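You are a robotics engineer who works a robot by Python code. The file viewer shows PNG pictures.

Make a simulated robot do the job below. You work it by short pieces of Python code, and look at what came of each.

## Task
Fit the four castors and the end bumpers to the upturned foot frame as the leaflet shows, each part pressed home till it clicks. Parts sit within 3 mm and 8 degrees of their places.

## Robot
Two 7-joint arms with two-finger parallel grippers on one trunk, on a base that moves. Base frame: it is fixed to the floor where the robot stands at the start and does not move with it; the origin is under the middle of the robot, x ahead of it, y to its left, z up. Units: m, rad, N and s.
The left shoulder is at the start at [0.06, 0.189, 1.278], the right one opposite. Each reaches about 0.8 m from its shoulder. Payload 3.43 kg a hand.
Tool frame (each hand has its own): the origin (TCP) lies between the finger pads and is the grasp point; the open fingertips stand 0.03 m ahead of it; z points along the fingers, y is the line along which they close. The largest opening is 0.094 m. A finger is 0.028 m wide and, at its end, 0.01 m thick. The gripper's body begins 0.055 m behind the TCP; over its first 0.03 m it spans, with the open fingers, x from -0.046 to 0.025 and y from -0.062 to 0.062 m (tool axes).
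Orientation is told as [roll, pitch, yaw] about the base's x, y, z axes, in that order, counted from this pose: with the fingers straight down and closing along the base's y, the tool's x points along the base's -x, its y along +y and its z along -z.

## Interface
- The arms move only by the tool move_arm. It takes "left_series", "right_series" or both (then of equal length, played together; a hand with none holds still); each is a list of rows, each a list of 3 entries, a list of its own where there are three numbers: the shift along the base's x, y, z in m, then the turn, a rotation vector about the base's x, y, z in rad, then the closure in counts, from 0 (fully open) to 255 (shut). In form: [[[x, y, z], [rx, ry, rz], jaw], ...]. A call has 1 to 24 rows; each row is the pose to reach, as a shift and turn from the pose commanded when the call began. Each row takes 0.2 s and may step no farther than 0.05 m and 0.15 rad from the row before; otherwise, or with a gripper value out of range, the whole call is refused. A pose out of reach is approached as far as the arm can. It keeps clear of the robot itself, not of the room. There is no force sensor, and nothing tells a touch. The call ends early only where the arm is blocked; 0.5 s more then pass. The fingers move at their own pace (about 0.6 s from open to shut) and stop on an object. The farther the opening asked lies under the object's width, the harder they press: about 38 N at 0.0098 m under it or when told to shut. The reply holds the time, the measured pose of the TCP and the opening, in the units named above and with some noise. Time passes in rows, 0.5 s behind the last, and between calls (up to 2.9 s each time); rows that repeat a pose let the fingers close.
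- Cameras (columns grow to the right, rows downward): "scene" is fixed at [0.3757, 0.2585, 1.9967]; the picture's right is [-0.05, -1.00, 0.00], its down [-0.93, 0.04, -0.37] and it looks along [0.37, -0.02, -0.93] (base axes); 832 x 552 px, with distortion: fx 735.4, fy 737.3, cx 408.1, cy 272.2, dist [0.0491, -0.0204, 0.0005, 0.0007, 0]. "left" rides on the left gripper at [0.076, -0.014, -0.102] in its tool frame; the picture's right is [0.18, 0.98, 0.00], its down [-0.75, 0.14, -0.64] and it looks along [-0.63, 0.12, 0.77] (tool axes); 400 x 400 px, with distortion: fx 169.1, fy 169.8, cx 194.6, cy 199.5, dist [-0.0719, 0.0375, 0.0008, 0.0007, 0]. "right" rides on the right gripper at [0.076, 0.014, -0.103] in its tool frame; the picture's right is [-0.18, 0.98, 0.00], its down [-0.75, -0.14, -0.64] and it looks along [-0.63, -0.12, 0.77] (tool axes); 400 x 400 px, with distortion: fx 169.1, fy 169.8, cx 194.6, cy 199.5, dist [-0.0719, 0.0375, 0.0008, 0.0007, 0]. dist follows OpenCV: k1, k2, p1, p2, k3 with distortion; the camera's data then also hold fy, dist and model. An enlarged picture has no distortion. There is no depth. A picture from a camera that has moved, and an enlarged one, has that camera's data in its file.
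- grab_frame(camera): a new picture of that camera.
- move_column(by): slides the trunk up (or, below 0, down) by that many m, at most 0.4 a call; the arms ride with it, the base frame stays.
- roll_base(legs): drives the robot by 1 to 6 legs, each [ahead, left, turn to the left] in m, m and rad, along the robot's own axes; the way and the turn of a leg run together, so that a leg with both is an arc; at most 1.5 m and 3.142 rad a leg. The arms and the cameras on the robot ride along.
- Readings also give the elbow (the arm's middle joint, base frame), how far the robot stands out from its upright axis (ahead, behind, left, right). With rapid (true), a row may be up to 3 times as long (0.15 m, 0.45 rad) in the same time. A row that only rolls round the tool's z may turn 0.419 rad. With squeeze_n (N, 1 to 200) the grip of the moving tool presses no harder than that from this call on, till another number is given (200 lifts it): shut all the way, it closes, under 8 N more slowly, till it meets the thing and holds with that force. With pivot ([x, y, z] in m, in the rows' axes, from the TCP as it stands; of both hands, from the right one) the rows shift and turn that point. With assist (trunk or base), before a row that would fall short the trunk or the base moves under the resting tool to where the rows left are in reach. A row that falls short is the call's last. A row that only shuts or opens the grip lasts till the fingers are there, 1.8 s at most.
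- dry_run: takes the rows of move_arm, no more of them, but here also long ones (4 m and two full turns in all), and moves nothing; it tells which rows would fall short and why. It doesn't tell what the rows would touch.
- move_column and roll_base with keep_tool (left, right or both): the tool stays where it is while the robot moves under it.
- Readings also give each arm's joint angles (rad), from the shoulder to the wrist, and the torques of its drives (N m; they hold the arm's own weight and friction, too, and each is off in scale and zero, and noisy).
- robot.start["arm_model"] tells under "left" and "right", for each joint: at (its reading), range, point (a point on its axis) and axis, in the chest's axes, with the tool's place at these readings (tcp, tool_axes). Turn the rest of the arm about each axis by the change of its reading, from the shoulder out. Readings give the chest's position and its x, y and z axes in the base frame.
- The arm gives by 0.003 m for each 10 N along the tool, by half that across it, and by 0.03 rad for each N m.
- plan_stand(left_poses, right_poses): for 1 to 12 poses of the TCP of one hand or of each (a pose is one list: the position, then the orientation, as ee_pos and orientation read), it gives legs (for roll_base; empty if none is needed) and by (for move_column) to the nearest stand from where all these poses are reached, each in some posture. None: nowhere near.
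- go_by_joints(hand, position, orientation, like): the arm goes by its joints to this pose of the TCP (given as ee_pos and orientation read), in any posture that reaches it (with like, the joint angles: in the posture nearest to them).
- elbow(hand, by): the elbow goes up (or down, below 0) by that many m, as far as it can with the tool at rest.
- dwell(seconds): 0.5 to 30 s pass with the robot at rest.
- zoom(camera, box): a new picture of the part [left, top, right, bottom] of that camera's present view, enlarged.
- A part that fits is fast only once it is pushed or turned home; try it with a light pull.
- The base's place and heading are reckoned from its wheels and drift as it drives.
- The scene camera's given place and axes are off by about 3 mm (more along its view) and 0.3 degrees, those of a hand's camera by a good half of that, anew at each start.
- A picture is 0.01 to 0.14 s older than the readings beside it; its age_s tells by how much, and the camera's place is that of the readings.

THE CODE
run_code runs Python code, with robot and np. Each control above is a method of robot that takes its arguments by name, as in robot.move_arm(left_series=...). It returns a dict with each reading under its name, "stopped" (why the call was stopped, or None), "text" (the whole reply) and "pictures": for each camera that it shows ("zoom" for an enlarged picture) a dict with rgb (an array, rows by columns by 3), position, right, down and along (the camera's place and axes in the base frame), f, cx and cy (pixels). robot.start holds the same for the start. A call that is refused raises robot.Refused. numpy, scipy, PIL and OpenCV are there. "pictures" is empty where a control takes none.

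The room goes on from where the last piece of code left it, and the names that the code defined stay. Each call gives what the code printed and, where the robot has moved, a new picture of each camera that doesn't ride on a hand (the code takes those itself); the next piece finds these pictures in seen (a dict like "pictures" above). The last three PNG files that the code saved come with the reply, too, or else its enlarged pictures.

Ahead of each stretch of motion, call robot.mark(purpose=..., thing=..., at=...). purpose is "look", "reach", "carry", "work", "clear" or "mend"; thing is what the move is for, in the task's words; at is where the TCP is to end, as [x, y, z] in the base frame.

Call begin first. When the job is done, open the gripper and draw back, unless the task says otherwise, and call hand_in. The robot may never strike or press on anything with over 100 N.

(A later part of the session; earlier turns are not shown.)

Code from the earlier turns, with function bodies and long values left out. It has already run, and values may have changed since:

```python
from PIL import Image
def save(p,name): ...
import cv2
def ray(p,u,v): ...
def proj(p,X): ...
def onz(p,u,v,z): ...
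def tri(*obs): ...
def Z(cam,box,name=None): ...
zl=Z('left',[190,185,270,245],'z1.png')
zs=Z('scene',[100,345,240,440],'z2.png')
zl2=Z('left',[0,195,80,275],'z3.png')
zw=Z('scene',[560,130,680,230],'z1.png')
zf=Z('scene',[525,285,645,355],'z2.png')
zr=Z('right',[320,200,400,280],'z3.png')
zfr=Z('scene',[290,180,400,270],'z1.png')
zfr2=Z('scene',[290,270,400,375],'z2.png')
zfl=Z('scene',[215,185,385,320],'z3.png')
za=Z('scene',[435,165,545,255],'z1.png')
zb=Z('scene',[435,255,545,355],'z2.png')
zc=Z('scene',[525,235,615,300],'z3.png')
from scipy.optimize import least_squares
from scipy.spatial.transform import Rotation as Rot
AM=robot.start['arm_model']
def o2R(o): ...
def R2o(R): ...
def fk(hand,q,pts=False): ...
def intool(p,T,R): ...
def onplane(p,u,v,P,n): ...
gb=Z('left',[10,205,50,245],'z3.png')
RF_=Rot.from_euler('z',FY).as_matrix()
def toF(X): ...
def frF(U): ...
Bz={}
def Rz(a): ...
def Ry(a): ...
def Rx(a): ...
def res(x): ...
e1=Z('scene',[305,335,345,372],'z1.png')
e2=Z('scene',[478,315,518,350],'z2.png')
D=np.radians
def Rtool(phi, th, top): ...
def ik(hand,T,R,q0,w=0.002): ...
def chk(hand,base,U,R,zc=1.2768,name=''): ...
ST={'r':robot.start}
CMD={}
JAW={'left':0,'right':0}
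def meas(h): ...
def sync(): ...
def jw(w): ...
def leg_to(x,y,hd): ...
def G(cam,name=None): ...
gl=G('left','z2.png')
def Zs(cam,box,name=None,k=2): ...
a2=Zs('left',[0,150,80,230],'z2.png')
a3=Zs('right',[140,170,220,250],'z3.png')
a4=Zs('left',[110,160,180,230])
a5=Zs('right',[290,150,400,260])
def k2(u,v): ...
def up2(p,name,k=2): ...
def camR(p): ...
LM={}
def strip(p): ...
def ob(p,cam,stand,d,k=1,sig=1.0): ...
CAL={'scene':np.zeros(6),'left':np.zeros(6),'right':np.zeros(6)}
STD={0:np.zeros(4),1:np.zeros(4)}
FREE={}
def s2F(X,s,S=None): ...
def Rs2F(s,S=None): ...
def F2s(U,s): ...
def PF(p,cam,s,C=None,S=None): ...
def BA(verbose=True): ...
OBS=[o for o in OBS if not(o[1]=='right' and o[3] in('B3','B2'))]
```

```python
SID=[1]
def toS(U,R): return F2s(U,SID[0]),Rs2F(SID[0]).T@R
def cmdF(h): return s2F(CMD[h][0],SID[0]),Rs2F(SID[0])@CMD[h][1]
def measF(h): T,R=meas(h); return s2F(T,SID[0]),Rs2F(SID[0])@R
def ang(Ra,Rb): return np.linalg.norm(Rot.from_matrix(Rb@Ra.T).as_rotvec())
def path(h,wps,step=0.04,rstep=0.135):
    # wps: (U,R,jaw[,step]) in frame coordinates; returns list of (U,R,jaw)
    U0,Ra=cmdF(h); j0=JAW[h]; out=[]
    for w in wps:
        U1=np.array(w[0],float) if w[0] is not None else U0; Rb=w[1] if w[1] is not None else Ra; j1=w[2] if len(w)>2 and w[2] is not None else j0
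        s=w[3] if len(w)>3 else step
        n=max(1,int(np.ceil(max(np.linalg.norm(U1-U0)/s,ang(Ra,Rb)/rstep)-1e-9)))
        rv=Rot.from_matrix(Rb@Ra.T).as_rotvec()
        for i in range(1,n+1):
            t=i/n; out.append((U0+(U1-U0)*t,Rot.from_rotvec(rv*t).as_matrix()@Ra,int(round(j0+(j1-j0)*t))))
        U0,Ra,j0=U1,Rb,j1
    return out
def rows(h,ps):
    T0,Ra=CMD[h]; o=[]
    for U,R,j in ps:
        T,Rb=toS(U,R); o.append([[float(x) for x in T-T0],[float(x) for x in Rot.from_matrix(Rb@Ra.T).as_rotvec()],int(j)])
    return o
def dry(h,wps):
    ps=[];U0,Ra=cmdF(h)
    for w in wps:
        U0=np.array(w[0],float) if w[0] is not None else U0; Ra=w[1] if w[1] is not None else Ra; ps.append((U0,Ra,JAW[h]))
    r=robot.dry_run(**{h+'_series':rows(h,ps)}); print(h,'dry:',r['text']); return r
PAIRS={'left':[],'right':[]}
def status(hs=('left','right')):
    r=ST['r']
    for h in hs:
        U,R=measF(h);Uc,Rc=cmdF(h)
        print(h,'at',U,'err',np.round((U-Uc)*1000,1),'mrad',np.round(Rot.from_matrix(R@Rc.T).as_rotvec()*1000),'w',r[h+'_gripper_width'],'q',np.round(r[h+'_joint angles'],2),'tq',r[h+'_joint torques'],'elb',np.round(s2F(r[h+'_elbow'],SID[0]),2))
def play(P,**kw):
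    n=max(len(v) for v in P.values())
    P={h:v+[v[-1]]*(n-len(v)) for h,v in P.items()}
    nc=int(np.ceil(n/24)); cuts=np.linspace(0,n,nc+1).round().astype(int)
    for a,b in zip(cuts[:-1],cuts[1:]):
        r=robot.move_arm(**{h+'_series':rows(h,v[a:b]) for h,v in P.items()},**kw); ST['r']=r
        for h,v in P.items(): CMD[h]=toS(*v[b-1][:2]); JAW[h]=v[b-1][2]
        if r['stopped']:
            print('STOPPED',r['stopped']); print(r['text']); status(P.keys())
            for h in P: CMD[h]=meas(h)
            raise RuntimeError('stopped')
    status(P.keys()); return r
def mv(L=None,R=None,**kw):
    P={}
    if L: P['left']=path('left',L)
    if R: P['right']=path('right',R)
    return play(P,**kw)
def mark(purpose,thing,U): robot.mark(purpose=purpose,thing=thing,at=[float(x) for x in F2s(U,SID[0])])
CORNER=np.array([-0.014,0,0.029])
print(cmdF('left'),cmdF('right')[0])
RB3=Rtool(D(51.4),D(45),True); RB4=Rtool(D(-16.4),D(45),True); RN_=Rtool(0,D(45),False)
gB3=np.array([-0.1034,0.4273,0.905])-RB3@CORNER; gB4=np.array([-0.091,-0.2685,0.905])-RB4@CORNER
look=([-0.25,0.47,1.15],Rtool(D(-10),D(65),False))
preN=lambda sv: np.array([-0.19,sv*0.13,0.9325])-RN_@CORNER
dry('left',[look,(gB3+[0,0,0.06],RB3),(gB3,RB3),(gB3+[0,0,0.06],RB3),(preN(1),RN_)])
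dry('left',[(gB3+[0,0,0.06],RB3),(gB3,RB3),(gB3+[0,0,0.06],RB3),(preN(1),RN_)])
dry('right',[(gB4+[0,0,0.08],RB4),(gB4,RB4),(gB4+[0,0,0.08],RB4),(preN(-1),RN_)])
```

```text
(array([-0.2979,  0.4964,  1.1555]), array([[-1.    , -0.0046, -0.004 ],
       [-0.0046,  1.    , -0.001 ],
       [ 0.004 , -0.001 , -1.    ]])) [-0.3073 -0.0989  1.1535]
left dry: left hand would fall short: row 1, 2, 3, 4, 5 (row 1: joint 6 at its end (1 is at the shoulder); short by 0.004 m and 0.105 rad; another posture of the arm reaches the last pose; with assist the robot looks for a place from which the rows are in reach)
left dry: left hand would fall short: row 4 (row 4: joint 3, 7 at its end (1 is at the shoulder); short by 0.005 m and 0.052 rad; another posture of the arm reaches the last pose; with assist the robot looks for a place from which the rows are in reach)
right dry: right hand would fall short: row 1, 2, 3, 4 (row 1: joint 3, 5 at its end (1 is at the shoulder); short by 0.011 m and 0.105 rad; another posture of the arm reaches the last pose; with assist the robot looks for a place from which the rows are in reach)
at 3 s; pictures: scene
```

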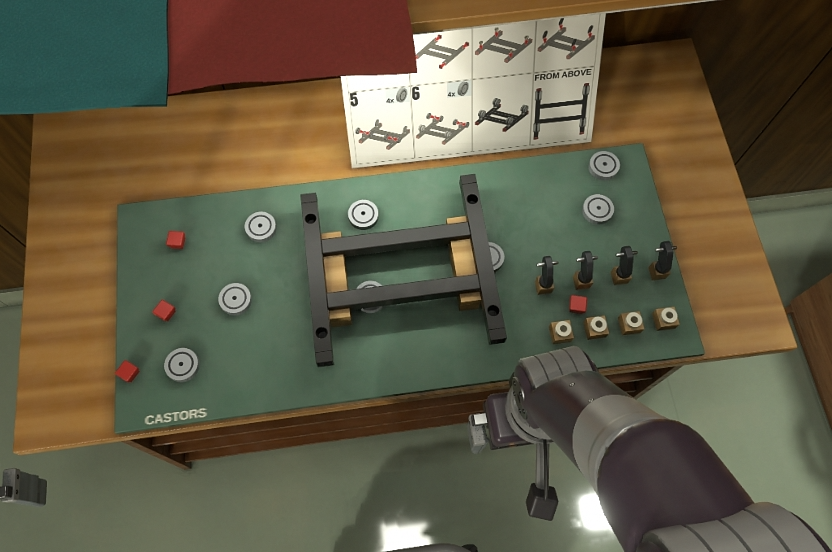

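```python
def chestF():
    r=ST['r']; C=np.array(r['chest axes']).T; U_,_,Vt=np.linalg.svd(C)
    return s2F(r['chest position'],SID[0]),Rs2F(SID[0])@(U_@Vt)
def fkF(h,q,ch=None):
    c,C=ch or chestF(); T,R=fk(h,q); return C@T+c,C@R
def ikF(h,U,R,q0,ch=None):
    c,C=ch or chestF(); return ik(h,C.T@(np.array(U)-c),C.T@R,np.array(q0,float))
def qnow(h): return np.array(ST['r'][h+'_joint angles'])
def ikall(h,U,R,alphas=None,ch=None):
    # all postures by forearm pitch and wrist branch
    c,C=ch or chestF(); T=C.T@(np.array(U)-c); Rt=C.T@R
    m=AM[h]; P=np.array(m['point']); rg=np.array(m['range']); sg=1 if h=='left' else -1
    W=T-0.205*Rt[:,2]-P[1]; az=np.arctan2(W[1],W[0]); rr=np.hypot(W[0],W[1]); out=[]
    at=m['at']
    def pit(a,b): d=P[b]-P[a]; return np.arctan2(np.hypot(d[0],d[1]),d[2])
    o1=pit(1,2)-at[1]; o2=pit(2,3)-at[1]-at[2]; o3=pit(3,5)-at[1]-at[2]-at[3]
    for al in (alphas if alphas is not None else np.arange(1.4,3.9,0.05)):
        e=np.array([rr-0.2727*np.sin(al+o3),W[2]-0.2727*np.cos(al+o3)]); d=np.linalg.norm(e)
        cs=(d*d-0.1588**2-0.1624**2)/(2*0.1588*0.1624)
        if abs(cs)>1: continue
        b=np.arccos(cs); p1=np.arctan2(e[0],e[1])-np.arctan2(0.1624*np.sin(b),0.1588+0.1624*np.cos(b))
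        q2=p1-o1; q3=p1+b-o2-q2; q4=al-q2-q3
        q=np.array([sg*az,q2,q3,q4,0,0,0]); _,R0_,_,Ax=fk(h,q,True)
        Bm=np.array([np.cross(Ax[5],Ax[4]),Ax[5],Ax[4]]).T
        M=Bm.T@Rt@R0_.T@Bm; a5,a6,a7=Rot.from_matrix(M).as_euler('ZYZ'); s7=np.sign(Ax[6]@Ax[4])
        wr=lambda a:(a+np.pi)%(2*np.pi)-np.pi
        for w in ((a5,a6,a7*s7),(wr(a5+np.pi),-a6,wr(a7+np.pi)*s7)):
            qq=np.r_[q[:4],w]; mg=min((qq-rg[:,0]).min(),(rg[:,1]-qq).min())
            if mg>0: out.append((qq,mg))
    return out
import warnings; warnings.filterwarnings('ignore')
def show(h,U,R,name='',ch=None):
    o=ikall(h,U,R,ch=ch); print(name,h,len(o))
    for br in (1,-1):
        oo=[x for x in o if x[0][5]*br>0]
        for q,mg in oo[::max(1,len(oo)//3)]: print('   ',np.round(q,2),'al %.2f'%q[1:4].sum(),'m %.2f'%mg,'e %.4f %.3f'%(np.linalg.norm(fkF(h,q,ch)[0]-U),ang(fkF(h,q,ch)[1],R)))
RB3b=Rtool(D(-38.6),D(45),True); gB3b=np.array([-0.1034,0.4273,0.905])-RB3b@CORNER
show('left',gB3b,RB3b,'B3b'); show('left',gB3,RB3,'B3a'); show('left',preN(1),RN_,'LN')
show('right',gB4,RB4,'B4'); show('right',preN(-1),RN_,'RN')
```

```text
B3b left 20
    [0.68 0.87 1.44 0.04 1.05 0.92 1.06] al 2.35 m 0.01 e 0.0001 0.000
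    [0.68 0.84 1.21 0.44 1.16 0.85 0.89] al 2.50 m 0.11 e 0.0001 0.000
    [0.68 0.92 0.87 0.86 1.29 0.8  0.69] al 2.65 m 0.16 e 0.0001 0.000
    [0.68 1.18 0.24 1.37 1.43 0.77 0.49] al 2.80 m 0.19 e 0.0001 0.000
    [ 0.68  0.87  1.44  0.04 -2.09 -0.92 -2.08] al 2.35 m 0.01 e 0.0001 0.000
    [ 0.68  0.84  1.21  0.44 -1.98 -0.85 -2.26] al 2.50 m 0.41 e 0.0001 0.000
    [ 0.68  0.92  0.87  0.86 -1.85 -0.8  -2.45] al 2.65 m 0.55 e 0.0001 0.000
    [ 0.68  1.18  0.24  1.37 -1.71 -0.77 -2.65] al 2.80 m 0.35 e 0.0001 0.000
B3a left 19
    [ 0.15  0.54  1.62  0.44 -1.74  0.51 -0.8 ] al 2.60 m 0.04 e 0.0002 0.000
    [ 0.15  0.62  1.31  0.82 -1.98  0.55 -0.52] al 2.75 m 0.35 e 0.0002 0.000
    [ 0.15  0.78  0.91  1.21 -2.18  0.63 -0.28] al 2.90 m 0.33 e 0.0002 0.000
    [ 0.15  1.11  0.25  1.69 -2.33  0.72 -0.09] al 3.05 m 0.24 e 0.0002 0.000
    [ 0.15  0.54  1.62  0.44  1.4  -0.51  2.34] al 2.60 m 0.04 e 0.0001 0.000
    [ 0.15  0.62  1.31  0.82  1.16 -0.55  2.63] al 2.75 m 0.35 e 0.0001 0.000
    [ 0.15  0.78  0.91  1.21  0.96 -0.63  2.86] al 2.90 m 0.14 e 0.0001 0.000
LN left 10
    [-0.56  0.24  1.58  1.28  0.58 -0.75 -0.03] al 3.10 m 0.08 e 0.0003 0.000
    [-0.56  0.47  1.25  1.54  0.51 -0.88  0.07] al 3.25 m 0.41 e 0.0003 0.000
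    [-0.56  0.73  0.84  1.82  0.46 -1.01  0.16] al 3.40 m 0.74 e 0.0003 0.000
    [-0.56  1.11  0.22  2.22  0.42 -1.15  0.23] al 3.55 m 0.35 e 0.0003 0.000
B4 right 0
RN right 11
    [ 0.02  0.18  1.64  1.38 -0.02 -0.84 -0.  ] al 3.20 m 0.02 e 0.0002 0.000
    [ 0.02  0.42  1.32  1.61 -0.01 -0.99 -0.  ] al 3.35 m 0.33 e 0.0002 0.000
    [ 0.02  0.68  0.97  1.86 -0.01 -1.14 -0.01] al 3.50 m 0.69 e 0.0002 0.000
    [ 0.02  0.99  0.49  2.16 -0.01 -1.29 -0.01] al 3.65 m 0.40 e 0.0002 0.000
at 3 s; pictures: none, as the robot has not moved
```

```python
def pickq(h,U,R,qref,ch=None,wt=np.array([1,.3,.3,.3,1,1,1])):
    o=ikall(h,U,R,ch=ch)
    if not o: return None
    c=[np.linalg.norm((q-qref)*wt)+2.0*max(0,0.45-mg) for q,mg in o]
    q=o[int(np.argmin(c))][0]
    return q
def jwps(h,qa,qb,n,A=None,B=None,lift=0.0,jaw=None,straight=False):
    # poses along a joint-space line; ends are pinned to the given poses A and B
    Ua,Ra=fkF(h,qa);Ub,Rb=fkF(h,qb);A=A or (Ua,Ra);B=B or (Ub,Rb)
    da,db=A[0]-Ua,B[0]-Ub; ra=Rot.from_matrix(A[1]@Ra.T).as_rotvec(); rb=Rot.from_matrix(B[1]@Rb.T).as_rotvec(); o=[]
    for i in range(1,n+1):
        t=i/n;U,R=fkF(h,qa+(qb-qa)*t);U=U+da*(1-t)+db*t;R=Rot.from_rotvec(ra*(1-t)+rb*t).as_matrix()@R
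        if straight: U=A[0]+(B[0]-A[0])*t
        o.append((U+[0,0,lift*np.sin(np.pi*t)],R,None if jaw is None else int(round(JAW[h]+(jaw-JAW[h])*t))))
    return o
def resample(h,wps,step=0.042,rstep=0.14):
    fine=[cmdF(h)+(JAW[h],)]+path(h,[(w[0],w[1],w[2] if len(w)>2 else None) for w in wps],step=0.002,rstep=0.006)
    s=np.r_[0,np.cumsum([max(np.linalg.norm(b[0]-a[0])/step,ang(a[1],b[1])/rstep) for a,b in zip(fine[:-1],fine[1:])])]
    n=max(1,int(np.ceil(s[-1])));return [fine[min(len(fine)-1,int(np.searchsorted(s,s[-1]*i/n-1e-9)))] if i<n else fine[-1] for i in range(1,n+1)]
Rlook=Rtool(D(5),D(68),False); Ulook=np.array([-0.28,0.50,1.27])+0.205*Rlook[:,2]
q0=qnow('left'); q1=pickq('left',Ulook,Rlook,np.r_[q0[:4],0,-1,-0.5]); 
preB3=gB3b+[0,0,0.05]-0.02*RB3b[:,2]
q2=pickq('left',preB3,RB3b,np.array([0.68,0.8,1,0.7,-1.9,-0.8,-2.3]))
q3=pickq('left',preN(1),RN_,np.array([-.56,.7,.85,1.8,.46,-1,.16]))
q4=pickq('left',preN(-1),RN_,np.array([-1,.7,.85,1.8,.9,-1,.16]))
print(q0,q1,q2,q3,q4,sep='\n')
w1=jwps('left',q0,q1,5,cmdF('left'),(Ulook,Rlook)); w2=jwps('left',q1,q2,6,(Ulook,Rlook),(preB3,RB3b))
w3=jwps('left',q2,q3,6,(preB3,RB3b),(preN(1),RN_),lift=0.03)
for w in w1+w2+w3: print(w[0],w[1][:,2])
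dry('left',w1+w2+[(gB3b,RB3b),(preB3,RB3b)]+w3+[(preN(-1),RN_)])
RB4u=Rtool(D(-16.4),D(45),False); CORNU=np.array([0.014,0,0.029])
gB4u=np.array([-0.091,-0.2685,0.899])-0.008*np.array([np.cos(D(-16.4)),np.sin(D(-16.4)),0])-RB4u@CORNU
preB4=gB4u+[0,0,0.04]-0.03*RB4u[:,2]
dry('right',[(preB4,RB4u),(gB4u,RB4u)]); show('right',gB4u,RB4u)
```

```text
[ 0.75   0.375  0.091  1.995  0.     0.682 -0.75 ]
[ 0.7222  0.6883 -0.0092  2.0209 -0.8228 -0.8551  0.3437]
[ 0.712   0.6496  1.0328  0.8676 -1.9638 -0.8523 -2.3269]
[-0.5601  0.7321  0.8448  1.8231  0.4564 -1.0127  0.1585]
[-1.1027  1.1151  0.3342  1.3507  1.4662 -0.6865 -0.4915]
[-0.2623  0.5438  1.1453] [ 0.1467  0.2203 -0.9643]
[-0.2165  0.5723  1.1473] [ 0.3501  0.3527 -0.8678]
[-0.1669  0.5768  1.1577] [ 0.5756  0.3716 -0.7284]
[-0.122   0.5568  1.1736] [ 0.7811  0.2741 -0.561 ]
[-0.0907  0.5166  1.1932] [ 0.9237  0.0808 -0.3746]
[-0.0776  0.5032  1.1684] [ 0.9121 -0.0471 -0.4073]
[-0.0724  0.4892  1.1391] [ 0.8769 -0.1646 -0.4516]
[-0.0748  0.4754  1.1064] [ 0.8203 -0.2666 -0.506 ]
[-0.0844  0.4626  1.0714] [ 0.745  -0.3489 -0.5686]
[-0.1007  0.4515  1.0353] [ 0.6545 -0.4079 -0.6366]
[-0.1227  0.4427  0.9995] [ 0.5526 -0.4411 -0.7071]
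[-0.0813  0.3349  1.0206] [ 0.621  -0.5371 -0.5709]
[-0.067   0.2451  1.0305] [ 0.6753 -0.5495 -0.492 ]
[-0.0772  0.1767  1.0225] [ 0.7179 -0.494  -0.4905]
[-0.1096  0.1331  0.9982] [ 0.739  -0.3819 -0.555 ]
[-0.16    0.1172  0.967 ] [ 0.7325 -0.2159 -0.6456]
[-0.2204  0.13    0.9431] [ 0.7071  0.     -0.7071]
left dry: left hand would fall short: row 10, 11, 12, 13, 14, 15, 20 (row 10: joint 3, 5 at its end (1 is at the shoulder); short by 0.026 m and 3.718 rad; another posture of the arm reaches the last pose; with assist the robot looks for a place from which the rows are in reach)
right dry: right hand would fall short: row 1, 2 (row 1: joint 2 at its end (1 is at the shoulder); short by 0.107 m and 0.314 rad; another posture of the arm reaches the last pose; with assist the robot looks for a place from which the rows are in reach)
 right 10
    [ 0.3   0.44  1.64  0.66 -0.02 -0.39  0.01] al 2.75 m 0.02 e 0.0002 0.000
    [ 0.3   0.57  1.31  1.02 -0.02 -0.54  0.01] al 2.90 m 0.35 e 0.0002 0.000
    [ 0.3   0.77  0.89  1.39 -0.01 -0.69  0.  ] al 3.05 m 0.76 e 0.0002 0.000
    [ 0.3   1.13  0.22  1.86 -0.01 -0.84  0.  ] al 3.20 m 0.67 e 0.0002 0.000
at 3 s; pictures: scene
```

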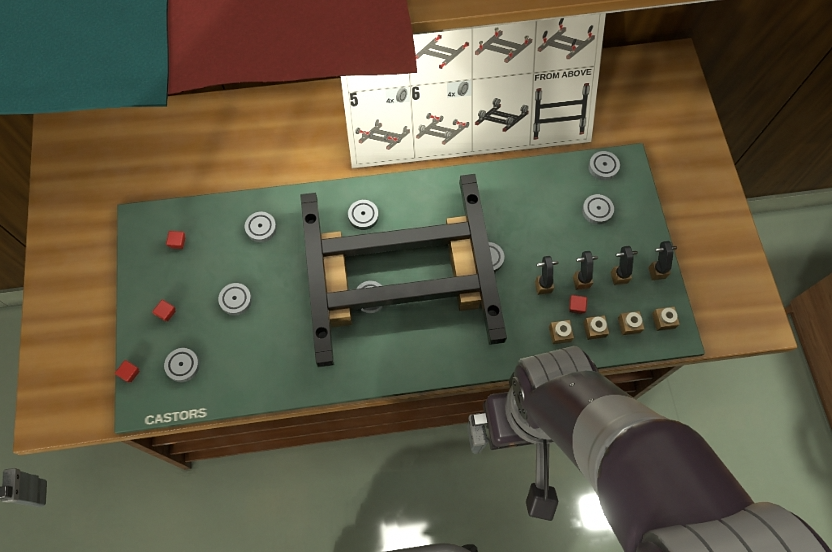

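```python
qa=q0.copy(); qa[5]=-0.8
wa=jwps('left',q0,qa,6,cmdF('left'))
wb=jwps('left',qa,q1,3,None,(Ulook,Rlook))
print([np.round(w[0],3) for w in wa])
dry('left',wa+wb+w2+[(gB3b,RB3b),(preB3,RB3b)]+w3+[(preN(-1),RN_)])
q0r=qnow('right'); q1r=pickq('right',preB4,RB4u,np.array([0.3,0.7,0.8,1.4,0,-0.6,0])); print(q1r)
dry('right',jwps('right',q0r,q1r,12,cmdF('right'),(preB4,RB4u))+[(gB4u,RB4u)])
```

```text
[array([-0.262,  0.531,  1.162]), array([-0.228,  0.563,  1.18 ]), array([-0.198,  0.591,  1.209]), array([-0.174,  0.613,  1.248]), array([-0.158,  0.629,  1.293]), array([-0.15 ,  0.636,  1.342])]
left dry: left hand would fall short: row 14, 15, 16, 17, 18, 19, 24 (row 14: joint 5 at its end (1 is at the shoulder); short by 0.027 m and 3.77 rad; another posture of the arm reaches the last pose; with assist the robot looks for a place from which the rows are in reach)
[ 0.3042  0.4547  1.0261  1.5192 -0.017  -0.6441  0.0047]
right dry: every row is in reach
at 3 s; pictures: scene
```

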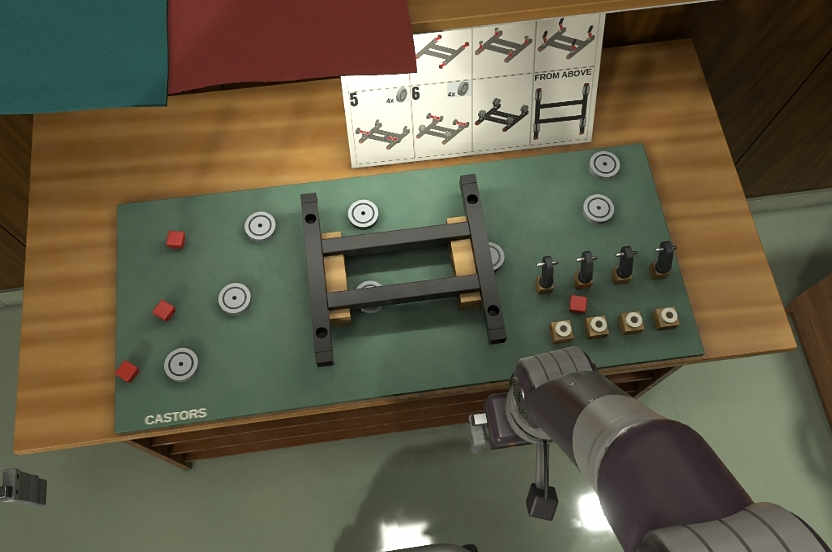

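```python
def rows(h,ps):
    T0,Ra=CMD[h]; o=[]; prev=np.zeros(3)
    for U,R,j in ps:
        T,Rb=toS(U,R); rv=Rot.from_matrix(Rb@Ra.T).as_rotvec(); n=np.linalg.norm(rv)
        if n>1e-6:
            alt=rv*(1-2*np.pi/n)
            if np.linalg.norm(alt-prev)<np.linalg.norm(rv-prev): rv=alt
        prev=rv; o.append([[float(x) for x in T-T0],[float(x) for x in rv],int(j)])
    return o
dry('left',w1+w2+[(gB3b,RB3b),(preB3,RB3b)]+w3+[(preN(-1),RN_)])
```

```text
left dry: left hand would fall short: row 20 (row 20: the arm would meet the other arm; short by 0.119 m and 0.0 rad; another posture of the arm reaches the last pose; with assist the robot looks for a place from which the rows are in reach)
at 3 s; pictures: scene
```

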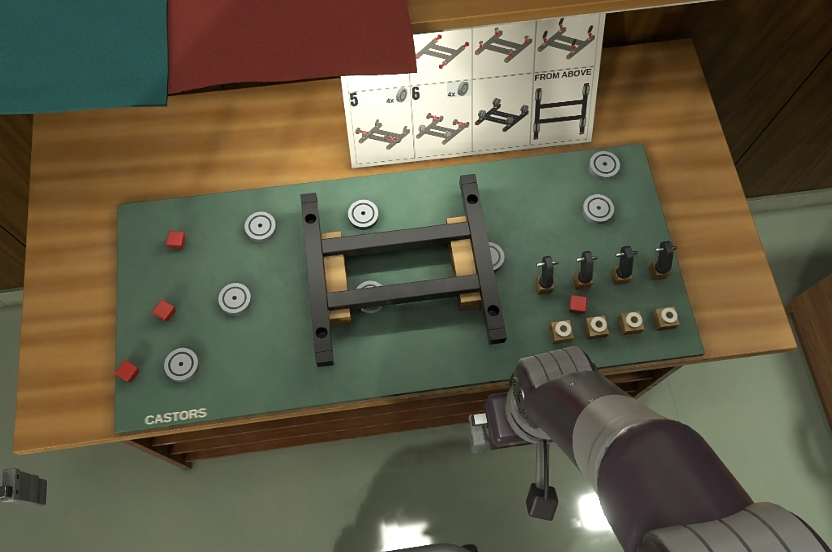

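```python
def go(h,wps,rstep=0.143,**kw):
    # wps: (U,R,jaw,step); flowing rows through them; a waypoint equal to the last one gives one holding row
    U0,Ra=cmdF(h); j0=JAW[h]; fine=[(U0,Ra,j0,0.04,0)]
    for w in wps:
        w=tuple(w)+(None,)*(4-len(w))
        U1=np.array(w[0],float) if w[0] is not None else U0; Rb=w[1] if w[1] is not None else Ra; j1=w[2] if w[2] is not None else j0; s=w[3] or 0.042
        n=int(np.ceil(max(np.linalg.norm(U1-U0)/s*25,ang(Ra,Rb)/rstep*25)-1e-6)); rv=Rot.from_matrix(Rb@Ra.T).as_rotvec()
        if n<=0:
            fine+=[(U0,Ra,j1,s,1/25)]*25
        for i in range(1,n+1):
            t=i/n; fine.append((U0+(U1-U0)*t,Rot.from_rotvec(rv*t).as_matrix()@Ra,j0+(j1-j0)*t,s,0))
        U0,Ra,j0=U1,Rb,j1
    while True:
        rr=rows(h,[(f[0],f[1],0) for f in fine]); P=np.array([x[0] for x in rr]); V=np.array([x[1] for x in rr])
        ds=np.maximum.reduce([np.linalg.norm(np.diff(P,axis=0),axis=1)/np.array([f[3] for f in fine[1:]]),np.linalg.norm(np.diff(V,axis=0),axis=1)/rstep,np.array([f[4] for f in fine[1:]])])
        s=np.r_[0,np.cumsum(ds)]; end=len(fine)-1
        if s[-1]>24: end=int(np.searchsorted(s,min(23.9,s[-1]*0.55)))-1
        n=max(1,int(np.ceil(s[end]-1e-6))); idx=[min(end,int(np.searchsorted(s,s[end]*i/n-1e-9))) for i in range(1,n)]+[end]
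        ser=[[rr[i][0],rr[i][1],int(round(fine[i][2]))] for i in idx]
        r=robot.move_arm(**{h+'_series':ser},**kw); ST['r']=r
        CMD[h]=toS(*fine[end][:2]); JAW[h]=ser[-1][2]
        if r['stopped']:
            print('STOPPED',r['stopped']); print(r['text'][:600]); status([h]); CMD[h]=meas(h); raise RuntimeError('stopped')
        if end==len(fine)-1: break
        fine=fine[end:]
    p=r['pictures'].get(h) or G(h); PAIRS[h].append((strip(p),meas(h)))
    status([h]); return r
mark('look','end bumper',Ulook)
r=go('left',w1); print(r['text'][:200]); print(r['pictures'].keys())
gl2=G('left'); Image.fromarray(np.asarray(gl2['rgb']).astype(np.uint8)).rotate(180).resize((800,800),Image.BICUBIC).save('z1.png')
sc2=G('scene')
```

```text
left at [-0.0913  0.5142  1.1952] err [-0.7 -2.4  2. ] mrad [ 3. -5.  1.] w 0.0939 q [ 0.72 -0.15  1.63  0.76  1.87  0.62 -2.2 ] tq [-0.06, -8.79, -11.48, -5.88, 0.49, 0.64, 0.01] elb [-0.45  0.34  1.41]
clock: 6.0
left_ee_pos: [0.6676, 0.743, 1.197]
left_orientation: [0.006, -1.192, 0.174]
left_gripper_width: 0.0939
left_joint angles: [0.724, -0.154, 1.632, 0.759, 1.869, 0.618, -2.203]
left_joint tor
dict_keys([])
at 6 s; pictures: scene, z1.png
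```

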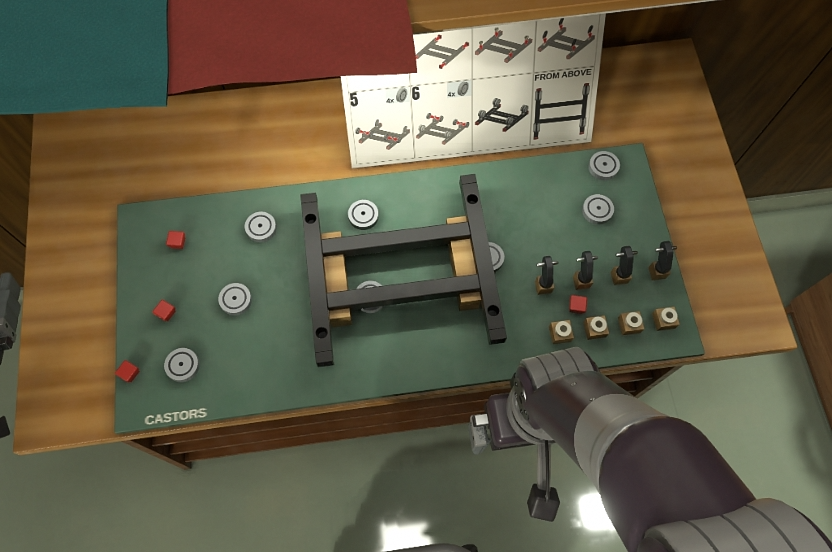

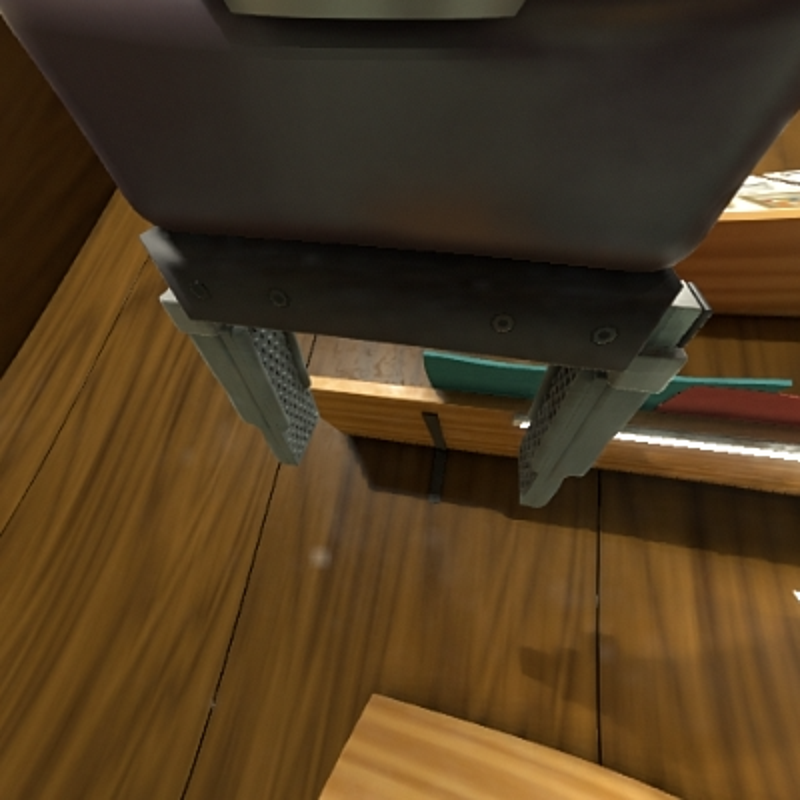

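```python
def o180(x,y): return (399.25-x/2,399.25-y/2)
pl=PF(gl2,'left',1); ps=PF(sc2,'scene',None)
print('teal corner',tri((ps,166,105),(pl,*o180(792,383))))
zz=Z('left',[0,130,120,250]); Image.fromarray(np.asarray(zz['rgb']).astype(np.uint8)).rotate(180).resize((800,800),Image.BICUBIC).save('z1.png')
# shelf edge: plane of the scene's shelf line cut by left rays
o,d1=ray(ps,450,29);_,d2=ray(ps,700,5); n=np.cross(d1,d2)
for q in [(700,450),(790,459),(640,442),(330,392),(440,404)]: print('shelf',q,onplane(pl,*o180(*q),o,n))
zc_=tri((ps,166,105),(pl,*o180(792,383)))[0][2]
print('teal left',onz(pl,*o180(425,351),zc_),'red',onz(ps,416,72,zc_),onz(ps,168,94,zc_))
for q in [(700,250),(790,300),(790,222)]:
    o_,d_=ray(pl,*o180(*q)); print('upper',q,[o_+d_*(u-o_[0])/d_[0] for u in (0.2,0.3,0.43)])
```

```text
teal corner (array([0.0719, 0.2479, 1.3051]), [0.0007086829290217614, 0.0007086829290217026])
shelf (700, 450) [0.1725 0.2539 1.2684]
shelf (790, 459) [0.1695 0.1787 1.2699]
shelf (640, 442) [0.173  0.3124 1.2693]
shelf (330, 392) [0.1694 0.6779 1.2836]
shelf (440, 404) [0.1661 0.5351 1.2837]
teal left [0.0735 0.5461 1.3051] red [ 0.0804 -0.0319  1.3051] [0.0867 0.2461 1.3051]
upper (700, 250) [array([0.2   , 0.2133, 1.559 ]), array([0.3   , 0.1466, 1.6548]), array([0.43  , 0.0599, 1.7792])]
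upper (790, 300) [array([0.2   , 0.1249, 1.4818]), array([0.3  , 0.037, 1.559]), array([ 0.43  , -0.0774,  1.6592])]
upper (790, 222) [array([0.2   , 0.1101, 1.6041]), array([0.3   , 0.0186, 1.7107]), array([ 0.43  , -0.1004,  1.8493])]
at 6 s; pictures: z1.png
```

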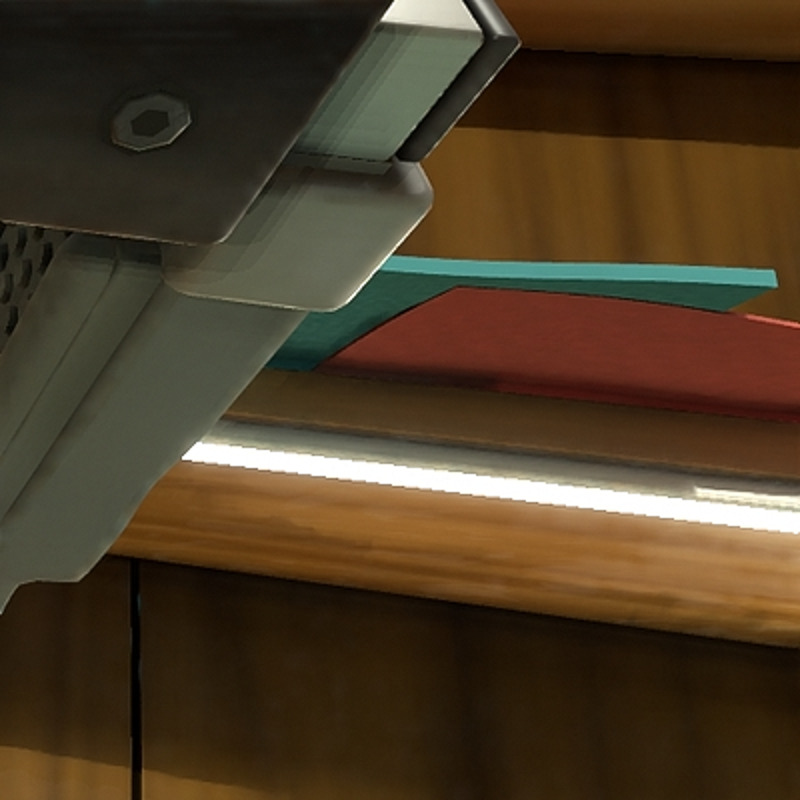

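```python
rr=dry('left',w2+[(gB3b,RB3b),(preB3,RB3b)]+w3)
if 'every row' in rr['text']:
    mark('reach','end bumper',gB3b)
    w2j=[(w[0],w[1],int(jw(0.048)*(i+1)/len(w2))) for i,w in enumerate(w2)]
    go('left',w2j)
    g=G('left','z1.png')
    def Zat(h,U,half,name=None,k=2):
        g=G(h); c=proj(PF(g,h,SID[0] if h!='scene' else None),U); W,Hh=g['rgb'].shape[1],g['rgb'].shape[0]
        hx=half*W/Hh; c=np.clip(c,[hx,half],[W-hx,Hh-half])
        return Zs(h,[c[0]-hx,c[1]-half,c[0]+hx,c[1]+half],name,k if h!='scene' else 1)
    p1=Zat('left',FREE['B3'],33,'z2.png')
```

```text
left dry: left hand would fall short: row 2, 3, 4, 5, 6, 7, 8, 9, 10, 11, 12, 13, 14 (row 2: joint 3, 7 at its end (1 is at the shoulder); short by 0.003 m and 0.052 rad; another posture of the arm reaches the last pose; with assist the robot looks for a place from which the rows are in reach)
at 6 s; pictures: scene
```

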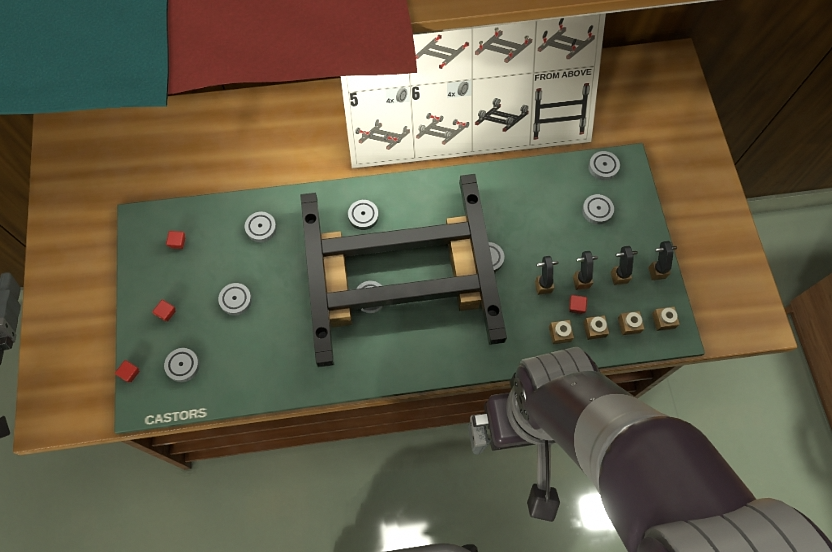

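```python
def Zat(h,U,half,name=None,k=2):
    g=G(h); c=proj(PF(g,h,SID[0] if h!='scene' else None),U); W,Hh=g['rgb'].shape[1],g['rgb'].shape[0]
    hx=half*W/Hh; c=np.clip(c,[hx,half],[W-hx,Hh-half])
    return Zs(h,[c[0]-hx,c[1]-half,c[0]+hx,c[1]+half],name,k if h!='scene' else 1)
q1=qnow('left'); q2=pickq('left',preB3,RB3b,np.array([0.7,0.6,1.2,0.5,1.2,0.8,0.8])); print(q2)
w2=jwps('left',q1,q2,12,cmdF('left'),(preB3,RB3b),jaw=jw(0.048))
for w in w2: print(w[0],w[1][:,2])
rr=dry('left',w2+[(gB3b,RB3b),(preB3,RB3b)])
if 'every row' in rr['text']:
    mark('reach','end bumper',gB3b)
    go('left',w2)
    g=G('left','z1.png')
    p1=Zat('left',FREE['B3'],33,'z2.png')
```

```text
[0.7133 0.6562 1.0159 0.8779 1.1764 0.8537 0.8155]
[-0.0881  0.5115  1.1791] [ 0.9123  0.0374 -0.4079]
[-0.0864  0.5063  1.1644] [ 0.8975 -0.0068 -0.441 ]
[-0.0856  0.5007  1.1492] [ 0.8792 -0.0514 -0.4737]
[-0.0856  0.495   1.1335] [ 0.8573 -0.0963 -0.5058]
[-0.0866  0.4891  1.1174] [ 0.8317 -0.1413 -0.537 ]
[-0.0886  0.4829  1.101 ] [ 0.8025 -0.1862 -0.5669]
[-0.0916  0.4766  1.0843] [ 0.7696 -0.2308 -0.5954]
[-0.0957  0.47    1.0675] [ 0.7331 -0.2749 -0.6221]
[-0.1008  0.4634  1.0505] [ 0.693  -0.3182 -0.6469]
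[-0.1071  0.4566  1.0334] [ 0.6495 -0.3605 -0.6695]
[-0.1144  0.4497  1.0164] [ 0.6026 -0.4015 -0.6896]
[-0.1227  0.4427  0.9995] [ 0.5526 -0.4411 -0.7071]
left dry: every row is in reach
left at [-0.1252  0.4409  1.0011] err [-2.5 -1.8  1.5] mrad [-3.  8.  5.] w 0.0479 q [0.71 0.8  0.63 1.26 1.29 0.81 0.65] tq [-0.16, -13.15, -9.19, -3.95, 0.34, 0.71, -0.01] elb [-0.35  0.43  1.38]
at 11 s; pictures: scene, z1.png, z2.png
```

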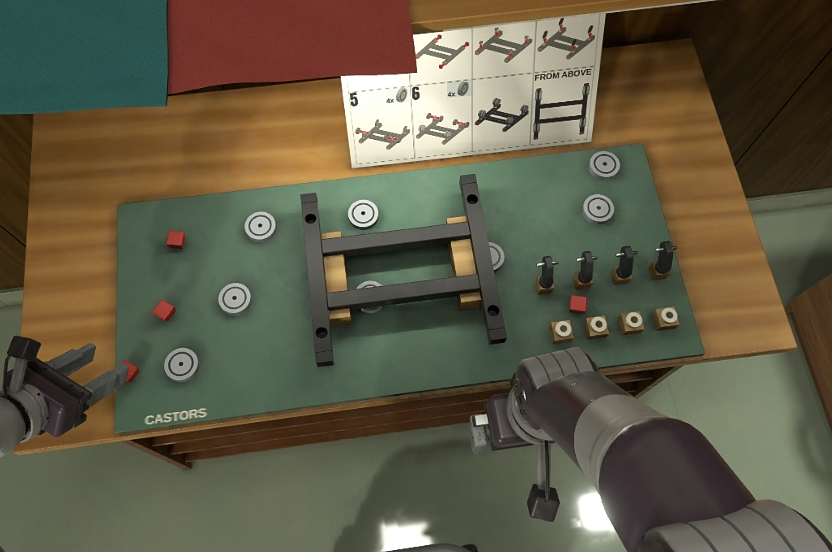

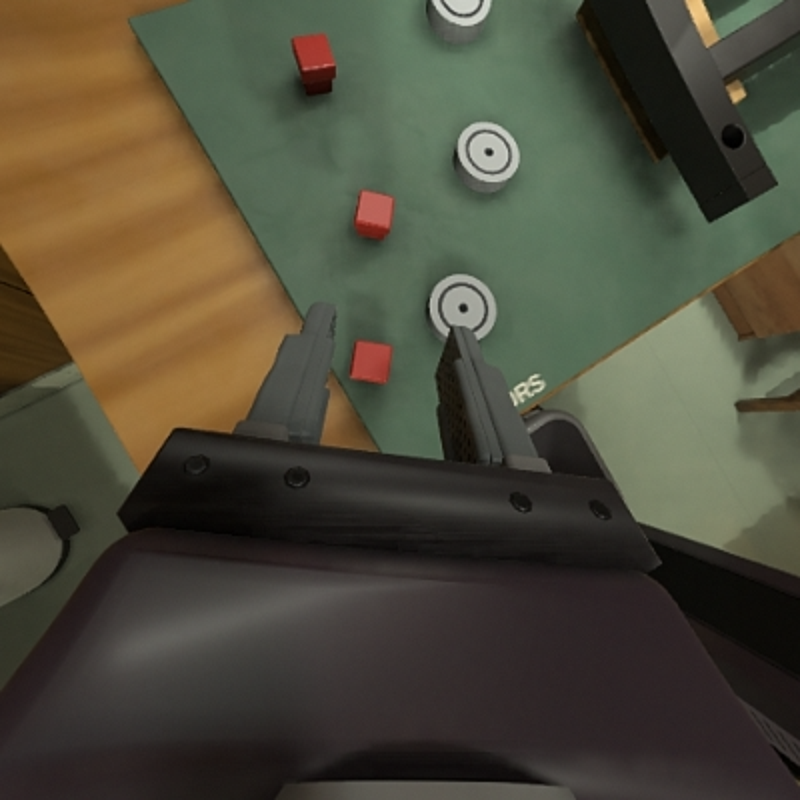

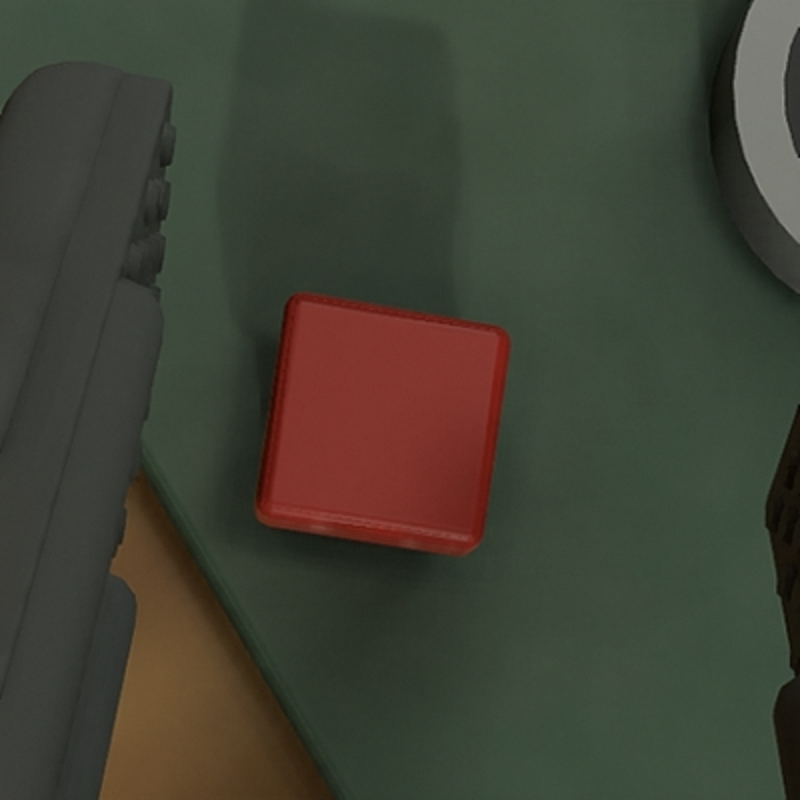

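```python
from scipy.spatial import ConvexHull
from scipy import ndimage as ndi
def rbox(sx,sy,z0,z1,r,n=4):
    V=[]
    for a in(-1,1):
        for b in(-1,1):
            for c,zz in((-1,z0+r),(1,z1-r)):
                for t in np.linspace(0,np.pi/2,n):
                    for e in np.linspace(0,np.pi/2,n):
                        V.append([a*(sx/2-r+r*np.cos(e)*np.cos(t)),b*(sy/2-r+r*np.cos(e)*np.sin(t)),zz+c*r*np.sin(e)])
    return np.array(V)
BD=dict(w=0.025,t=0.008,wp=0.020,L=0.014,r=0.0015)
def bumper(d=None):
    # origin: middle of the cap's inner face; plug along -z
    d=d or BD; return [rbox(d['w'],d['w'],0,d['t'],d['r']),rbox(d['wp'],d['wp'],-d['L'],0.001,0.0004,2)]
def sdist(p,parts,T,R,pts):
    ds=[]
    for V in parts:
        uv=proj(p,V@R.T+T); E=ConvexHull(uv).equations; ds.append((pts@E[:,:2].T+E[:,2]).max(1))
    return np.min(ds,0)
def contour(mask_f,thr,near=None,k=3,n=250,minarea=200):
    m=(cv2.resize(mask_f.astype(np.float32),None,fx=k,fy=k,interpolation=cv2.INTER_CUBIC)>thr).astype(np.uint8)
    cs,_=cv2.findContours(m,cv2.RETR_EXTERNAL,cv2.CHAIN_APPROX_NONE); cs=[c for c in cs if cv2.contourArea(c)>minarea*k*k]
    if near is None: c=max(cs,key=cv2.contourArea)
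    else: c=max(cs,key=lambda c:cv2.pointPolygonTest(c,(float(near[0]*k),float(near[1]*k)),True))
    c=(c[:,0].astype(float)+0.5)/k-0.5; c=c[::max(1,len(c)//n)]
    Hh,W=mask_f.shape; return c[(c[:,0]>2)&(c[:,1]>2)&(c[:,0]<W-3)&(c[:,1]<Hh-3)]
def redness(p):
    im=cv2.GaussianBlur(np.asarray(p['rgb']).astype(np.float32),(0,0),0.7); return (im[...,0]-im[...,1])/(im[...,0]+im[...,1]+12)
def overlay(p,name,parts=None,lines=None,pts=None,k=2,crop=None):
    im=cv2.resize(np.asarray(p['rgb']).astype(np.uint8),None,fx=k,fy=k,interpolation=cv2.INTER_CUBIC).copy()
    f=lambda uv:np.round(((np.atleast_2d(uv)+0.5)*k-0.5)*16).astype(np.int32)
    for V in parts or []:
        uv=proj(p,V); cv2.polylines(im,[f(uv[ConvexHull(uv).vertices])],True,(0,255,255),1,cv2.LINE_AA,4)
    for L in lines or []: cv2.polylines(im,[f(proj(p,L))],False,(255,255,0),1,cv2.LINE_AA,4)
    if pts is not None:
        for q in f(pts): cv2.circle(im,tuple(int(x) for x in q),14,(0,255,0),-1,cv2.LINE_AA,4)
    if name: Image.fromarray(im).save(name)
    return im
pb1=Zat('left',FREE['B1']-[0,0,0.01],25); pb2=Zat('left',FREE['B2']-[0,0,0.005],25)
views={'B3':[(p1,'left',1),(a4,'left',1),(Bz['B3'],'scene',None)],'B2':[(pb2,'left',1),(a5,'right',1),(Bz['B2'],'scene',None)],'B1':[(pb1,'left',1),(a5,'right',1),(Bz['B1'],'scene',None)]}
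data=[]
for i,(k,vs) in enumerate(views.items()):
    for p,cam,s in vs:
        pf=PF(p,cam,s); data.append((i,pf,contour(redness(p),0.25,proj(pf,FREE[k]-[0,0,0.003]))))
def res(x):
    d=dict(w=x[0],t=x[1],wp=x[2],L=x[3],r=x[4]); parts=bumper(d); out=[]
    for j,(i,pf,c) in enumerate(data):
        T=np.r_[x[6+3*i:8+3*i],x[5]]; sh=x[15+2*j:17+2*j]; sc=np.linalg.norm(T-pf['position'])/pf['f']
        out.append(sdist(pf,parts,T,Rz(x[8+3*i]),c+sh/sc)*sc/0.0002); out.append(sh/0.0003)
    return np.concatenate(out)
x0=np.r_[0.025,0.008,0.02,0.014,0.0015,0.904,FREE['B3'][:2],D(-38.6),FREE['B2'][:2],D(-38.6),FREE['B1'][:2],D(-12),np.zeros(2*len(data))]
s=least_squares(res,x0,x_scale=1e-3,loss='cauchy',diff_step=None);print(s.x[:6]*1000,s.x[6:15].reshape(3,3)*[1,1,57.3],s.x[15:].reshape(-1,2)*1000,sep='\n')
d=dict(zip(['w','t','wp','L','r'],s.x[:5]))
ims=[overlay(data[j][1],None,[V@Rz(s.x[8+3*data[j][0]]).T+np.r_[s.x[6+3*data[j][0]:8+3*data[j][0]],s.x[5]] for V in bumper(d)],k=1,pts=None) for j in (0,1,3,6)]
Image.fromarray(np.vstack([np.hstack(ims[:2]),np.hstack(ims[2:])])).save('z1.png')
```

```text
[ 24.8556   9.9921  19.7844  10.6572   2.1857 904.1963]
[[ -0.1039   0.4268 -38.8209]
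 [ -0.0129   0.3711 -39.5923]
 [  0.1092   0.352  -12.7008]]
[[ 2.5955 -2.165 ]
 [-0.7575  0.2689]
 [-0.0374 -0.0114]
 [ 2.4343 -3.7918]
 [ 0.0728  2.1369]
 [ 0.413  -1.4646]
 [-0.186  -7.6375]
 [-0.1396  4.4087]
 [-0.4698 -3.8589]]
at 11 s; pictures: z1.png
```

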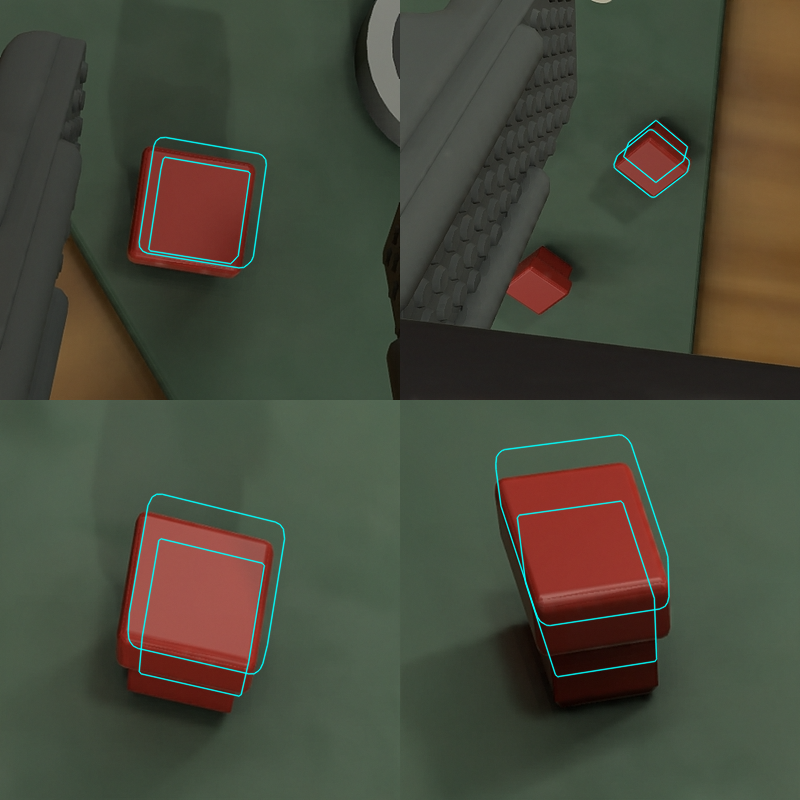

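```python
print(g['position'],p1['position'],pb1['position'],G('left')['position'], g['along'],G('left')['along'])
v1=Zat('left',[-0.115,0.13,0.935],38); v2=Zat('left',FREE['W2'],25); v3=Zat('left',FREE['W3'],25); v4=Zat('left',FREE['W1'],25)
def mosaic(ps,name):
    ims=[np.asarray(p['rgb'] if isinstance(p,dict) else p).astype(np.uint8) for p in ps]
    while len(ims)%2: ims.append(np.zeros_like(ims[0]))
    Image.fromarray(np.vstack([np.hstack(ims[i:i+2]) for i in range(0,len(ims),2)])).save(name)
def bright(p,g=0.6):
    q=dict(p); q['rgb']=(255*(np.asarray(p['rgb'])/255.)**g).astype(np.uint8); return q
def railLines(sv):
    L=[]
    for z in(0.92,0.945):
        for v in(0.1175,0.1425): L.append(np.array([[-0.14,sv*v,z],[0.14,sv*v,z]]))
    for u in(-0.14,0.14):
        for hw in (0.0125,):
            L.append(np.array([[u,sv*0.13+a*hw,0.9325+b*hw] for a,b in((1,1),(1,-1),(-1,-1),(-1,1),(1,1))]))
    for u in(-0.095,0.095): L.append(circ([u,sv*0.13,0.945],0.0092))
    return L
def circ(c,r,R=np.eye(3),n=48):
    t=np.linspace(0,2*np.pi,n+1); return np.array(c)+np.c_[r*np.cos(t),r*np.sin(t),0*t]@R.T
def near_lines(L,U,rad):
    o=[]
    for l in L:
        d=np.vstack([np.linspace(a,b,30) for a,b in zip(l[:-1],l[1:])]) if len(l)<10 else l
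        d=d[np.linalg.norm(d-U,axis=1)<rad]
        if len(d)>1:o.append(d)
    return o
overlay(PF(bright(v1),'left',1),'z1.png',lines=near_lines(railLines(1),[-0.11,0.13,0.93],0.08))
mosaic([overlay(PF(p,'left',1),None,lines=[circ(FREE[k],0.025),circ(FREE[k],0.0035)],k=1) for p,k in((v2,'W2'),(v3,'W3'),(v4,'W1'))],'z2.png')
```

```text
[0.6331 0.6916 1.1291] [0.6331 0.6916 1.1291] [0.6331 0.6916 1.1291] [0.6331 0.6916 1.1291] [ 0.01   -0.1548 -0.9879] [ 0.01   -0.1548 -0.9879]
at 11 s; pictures: z1.png, z2.png
```

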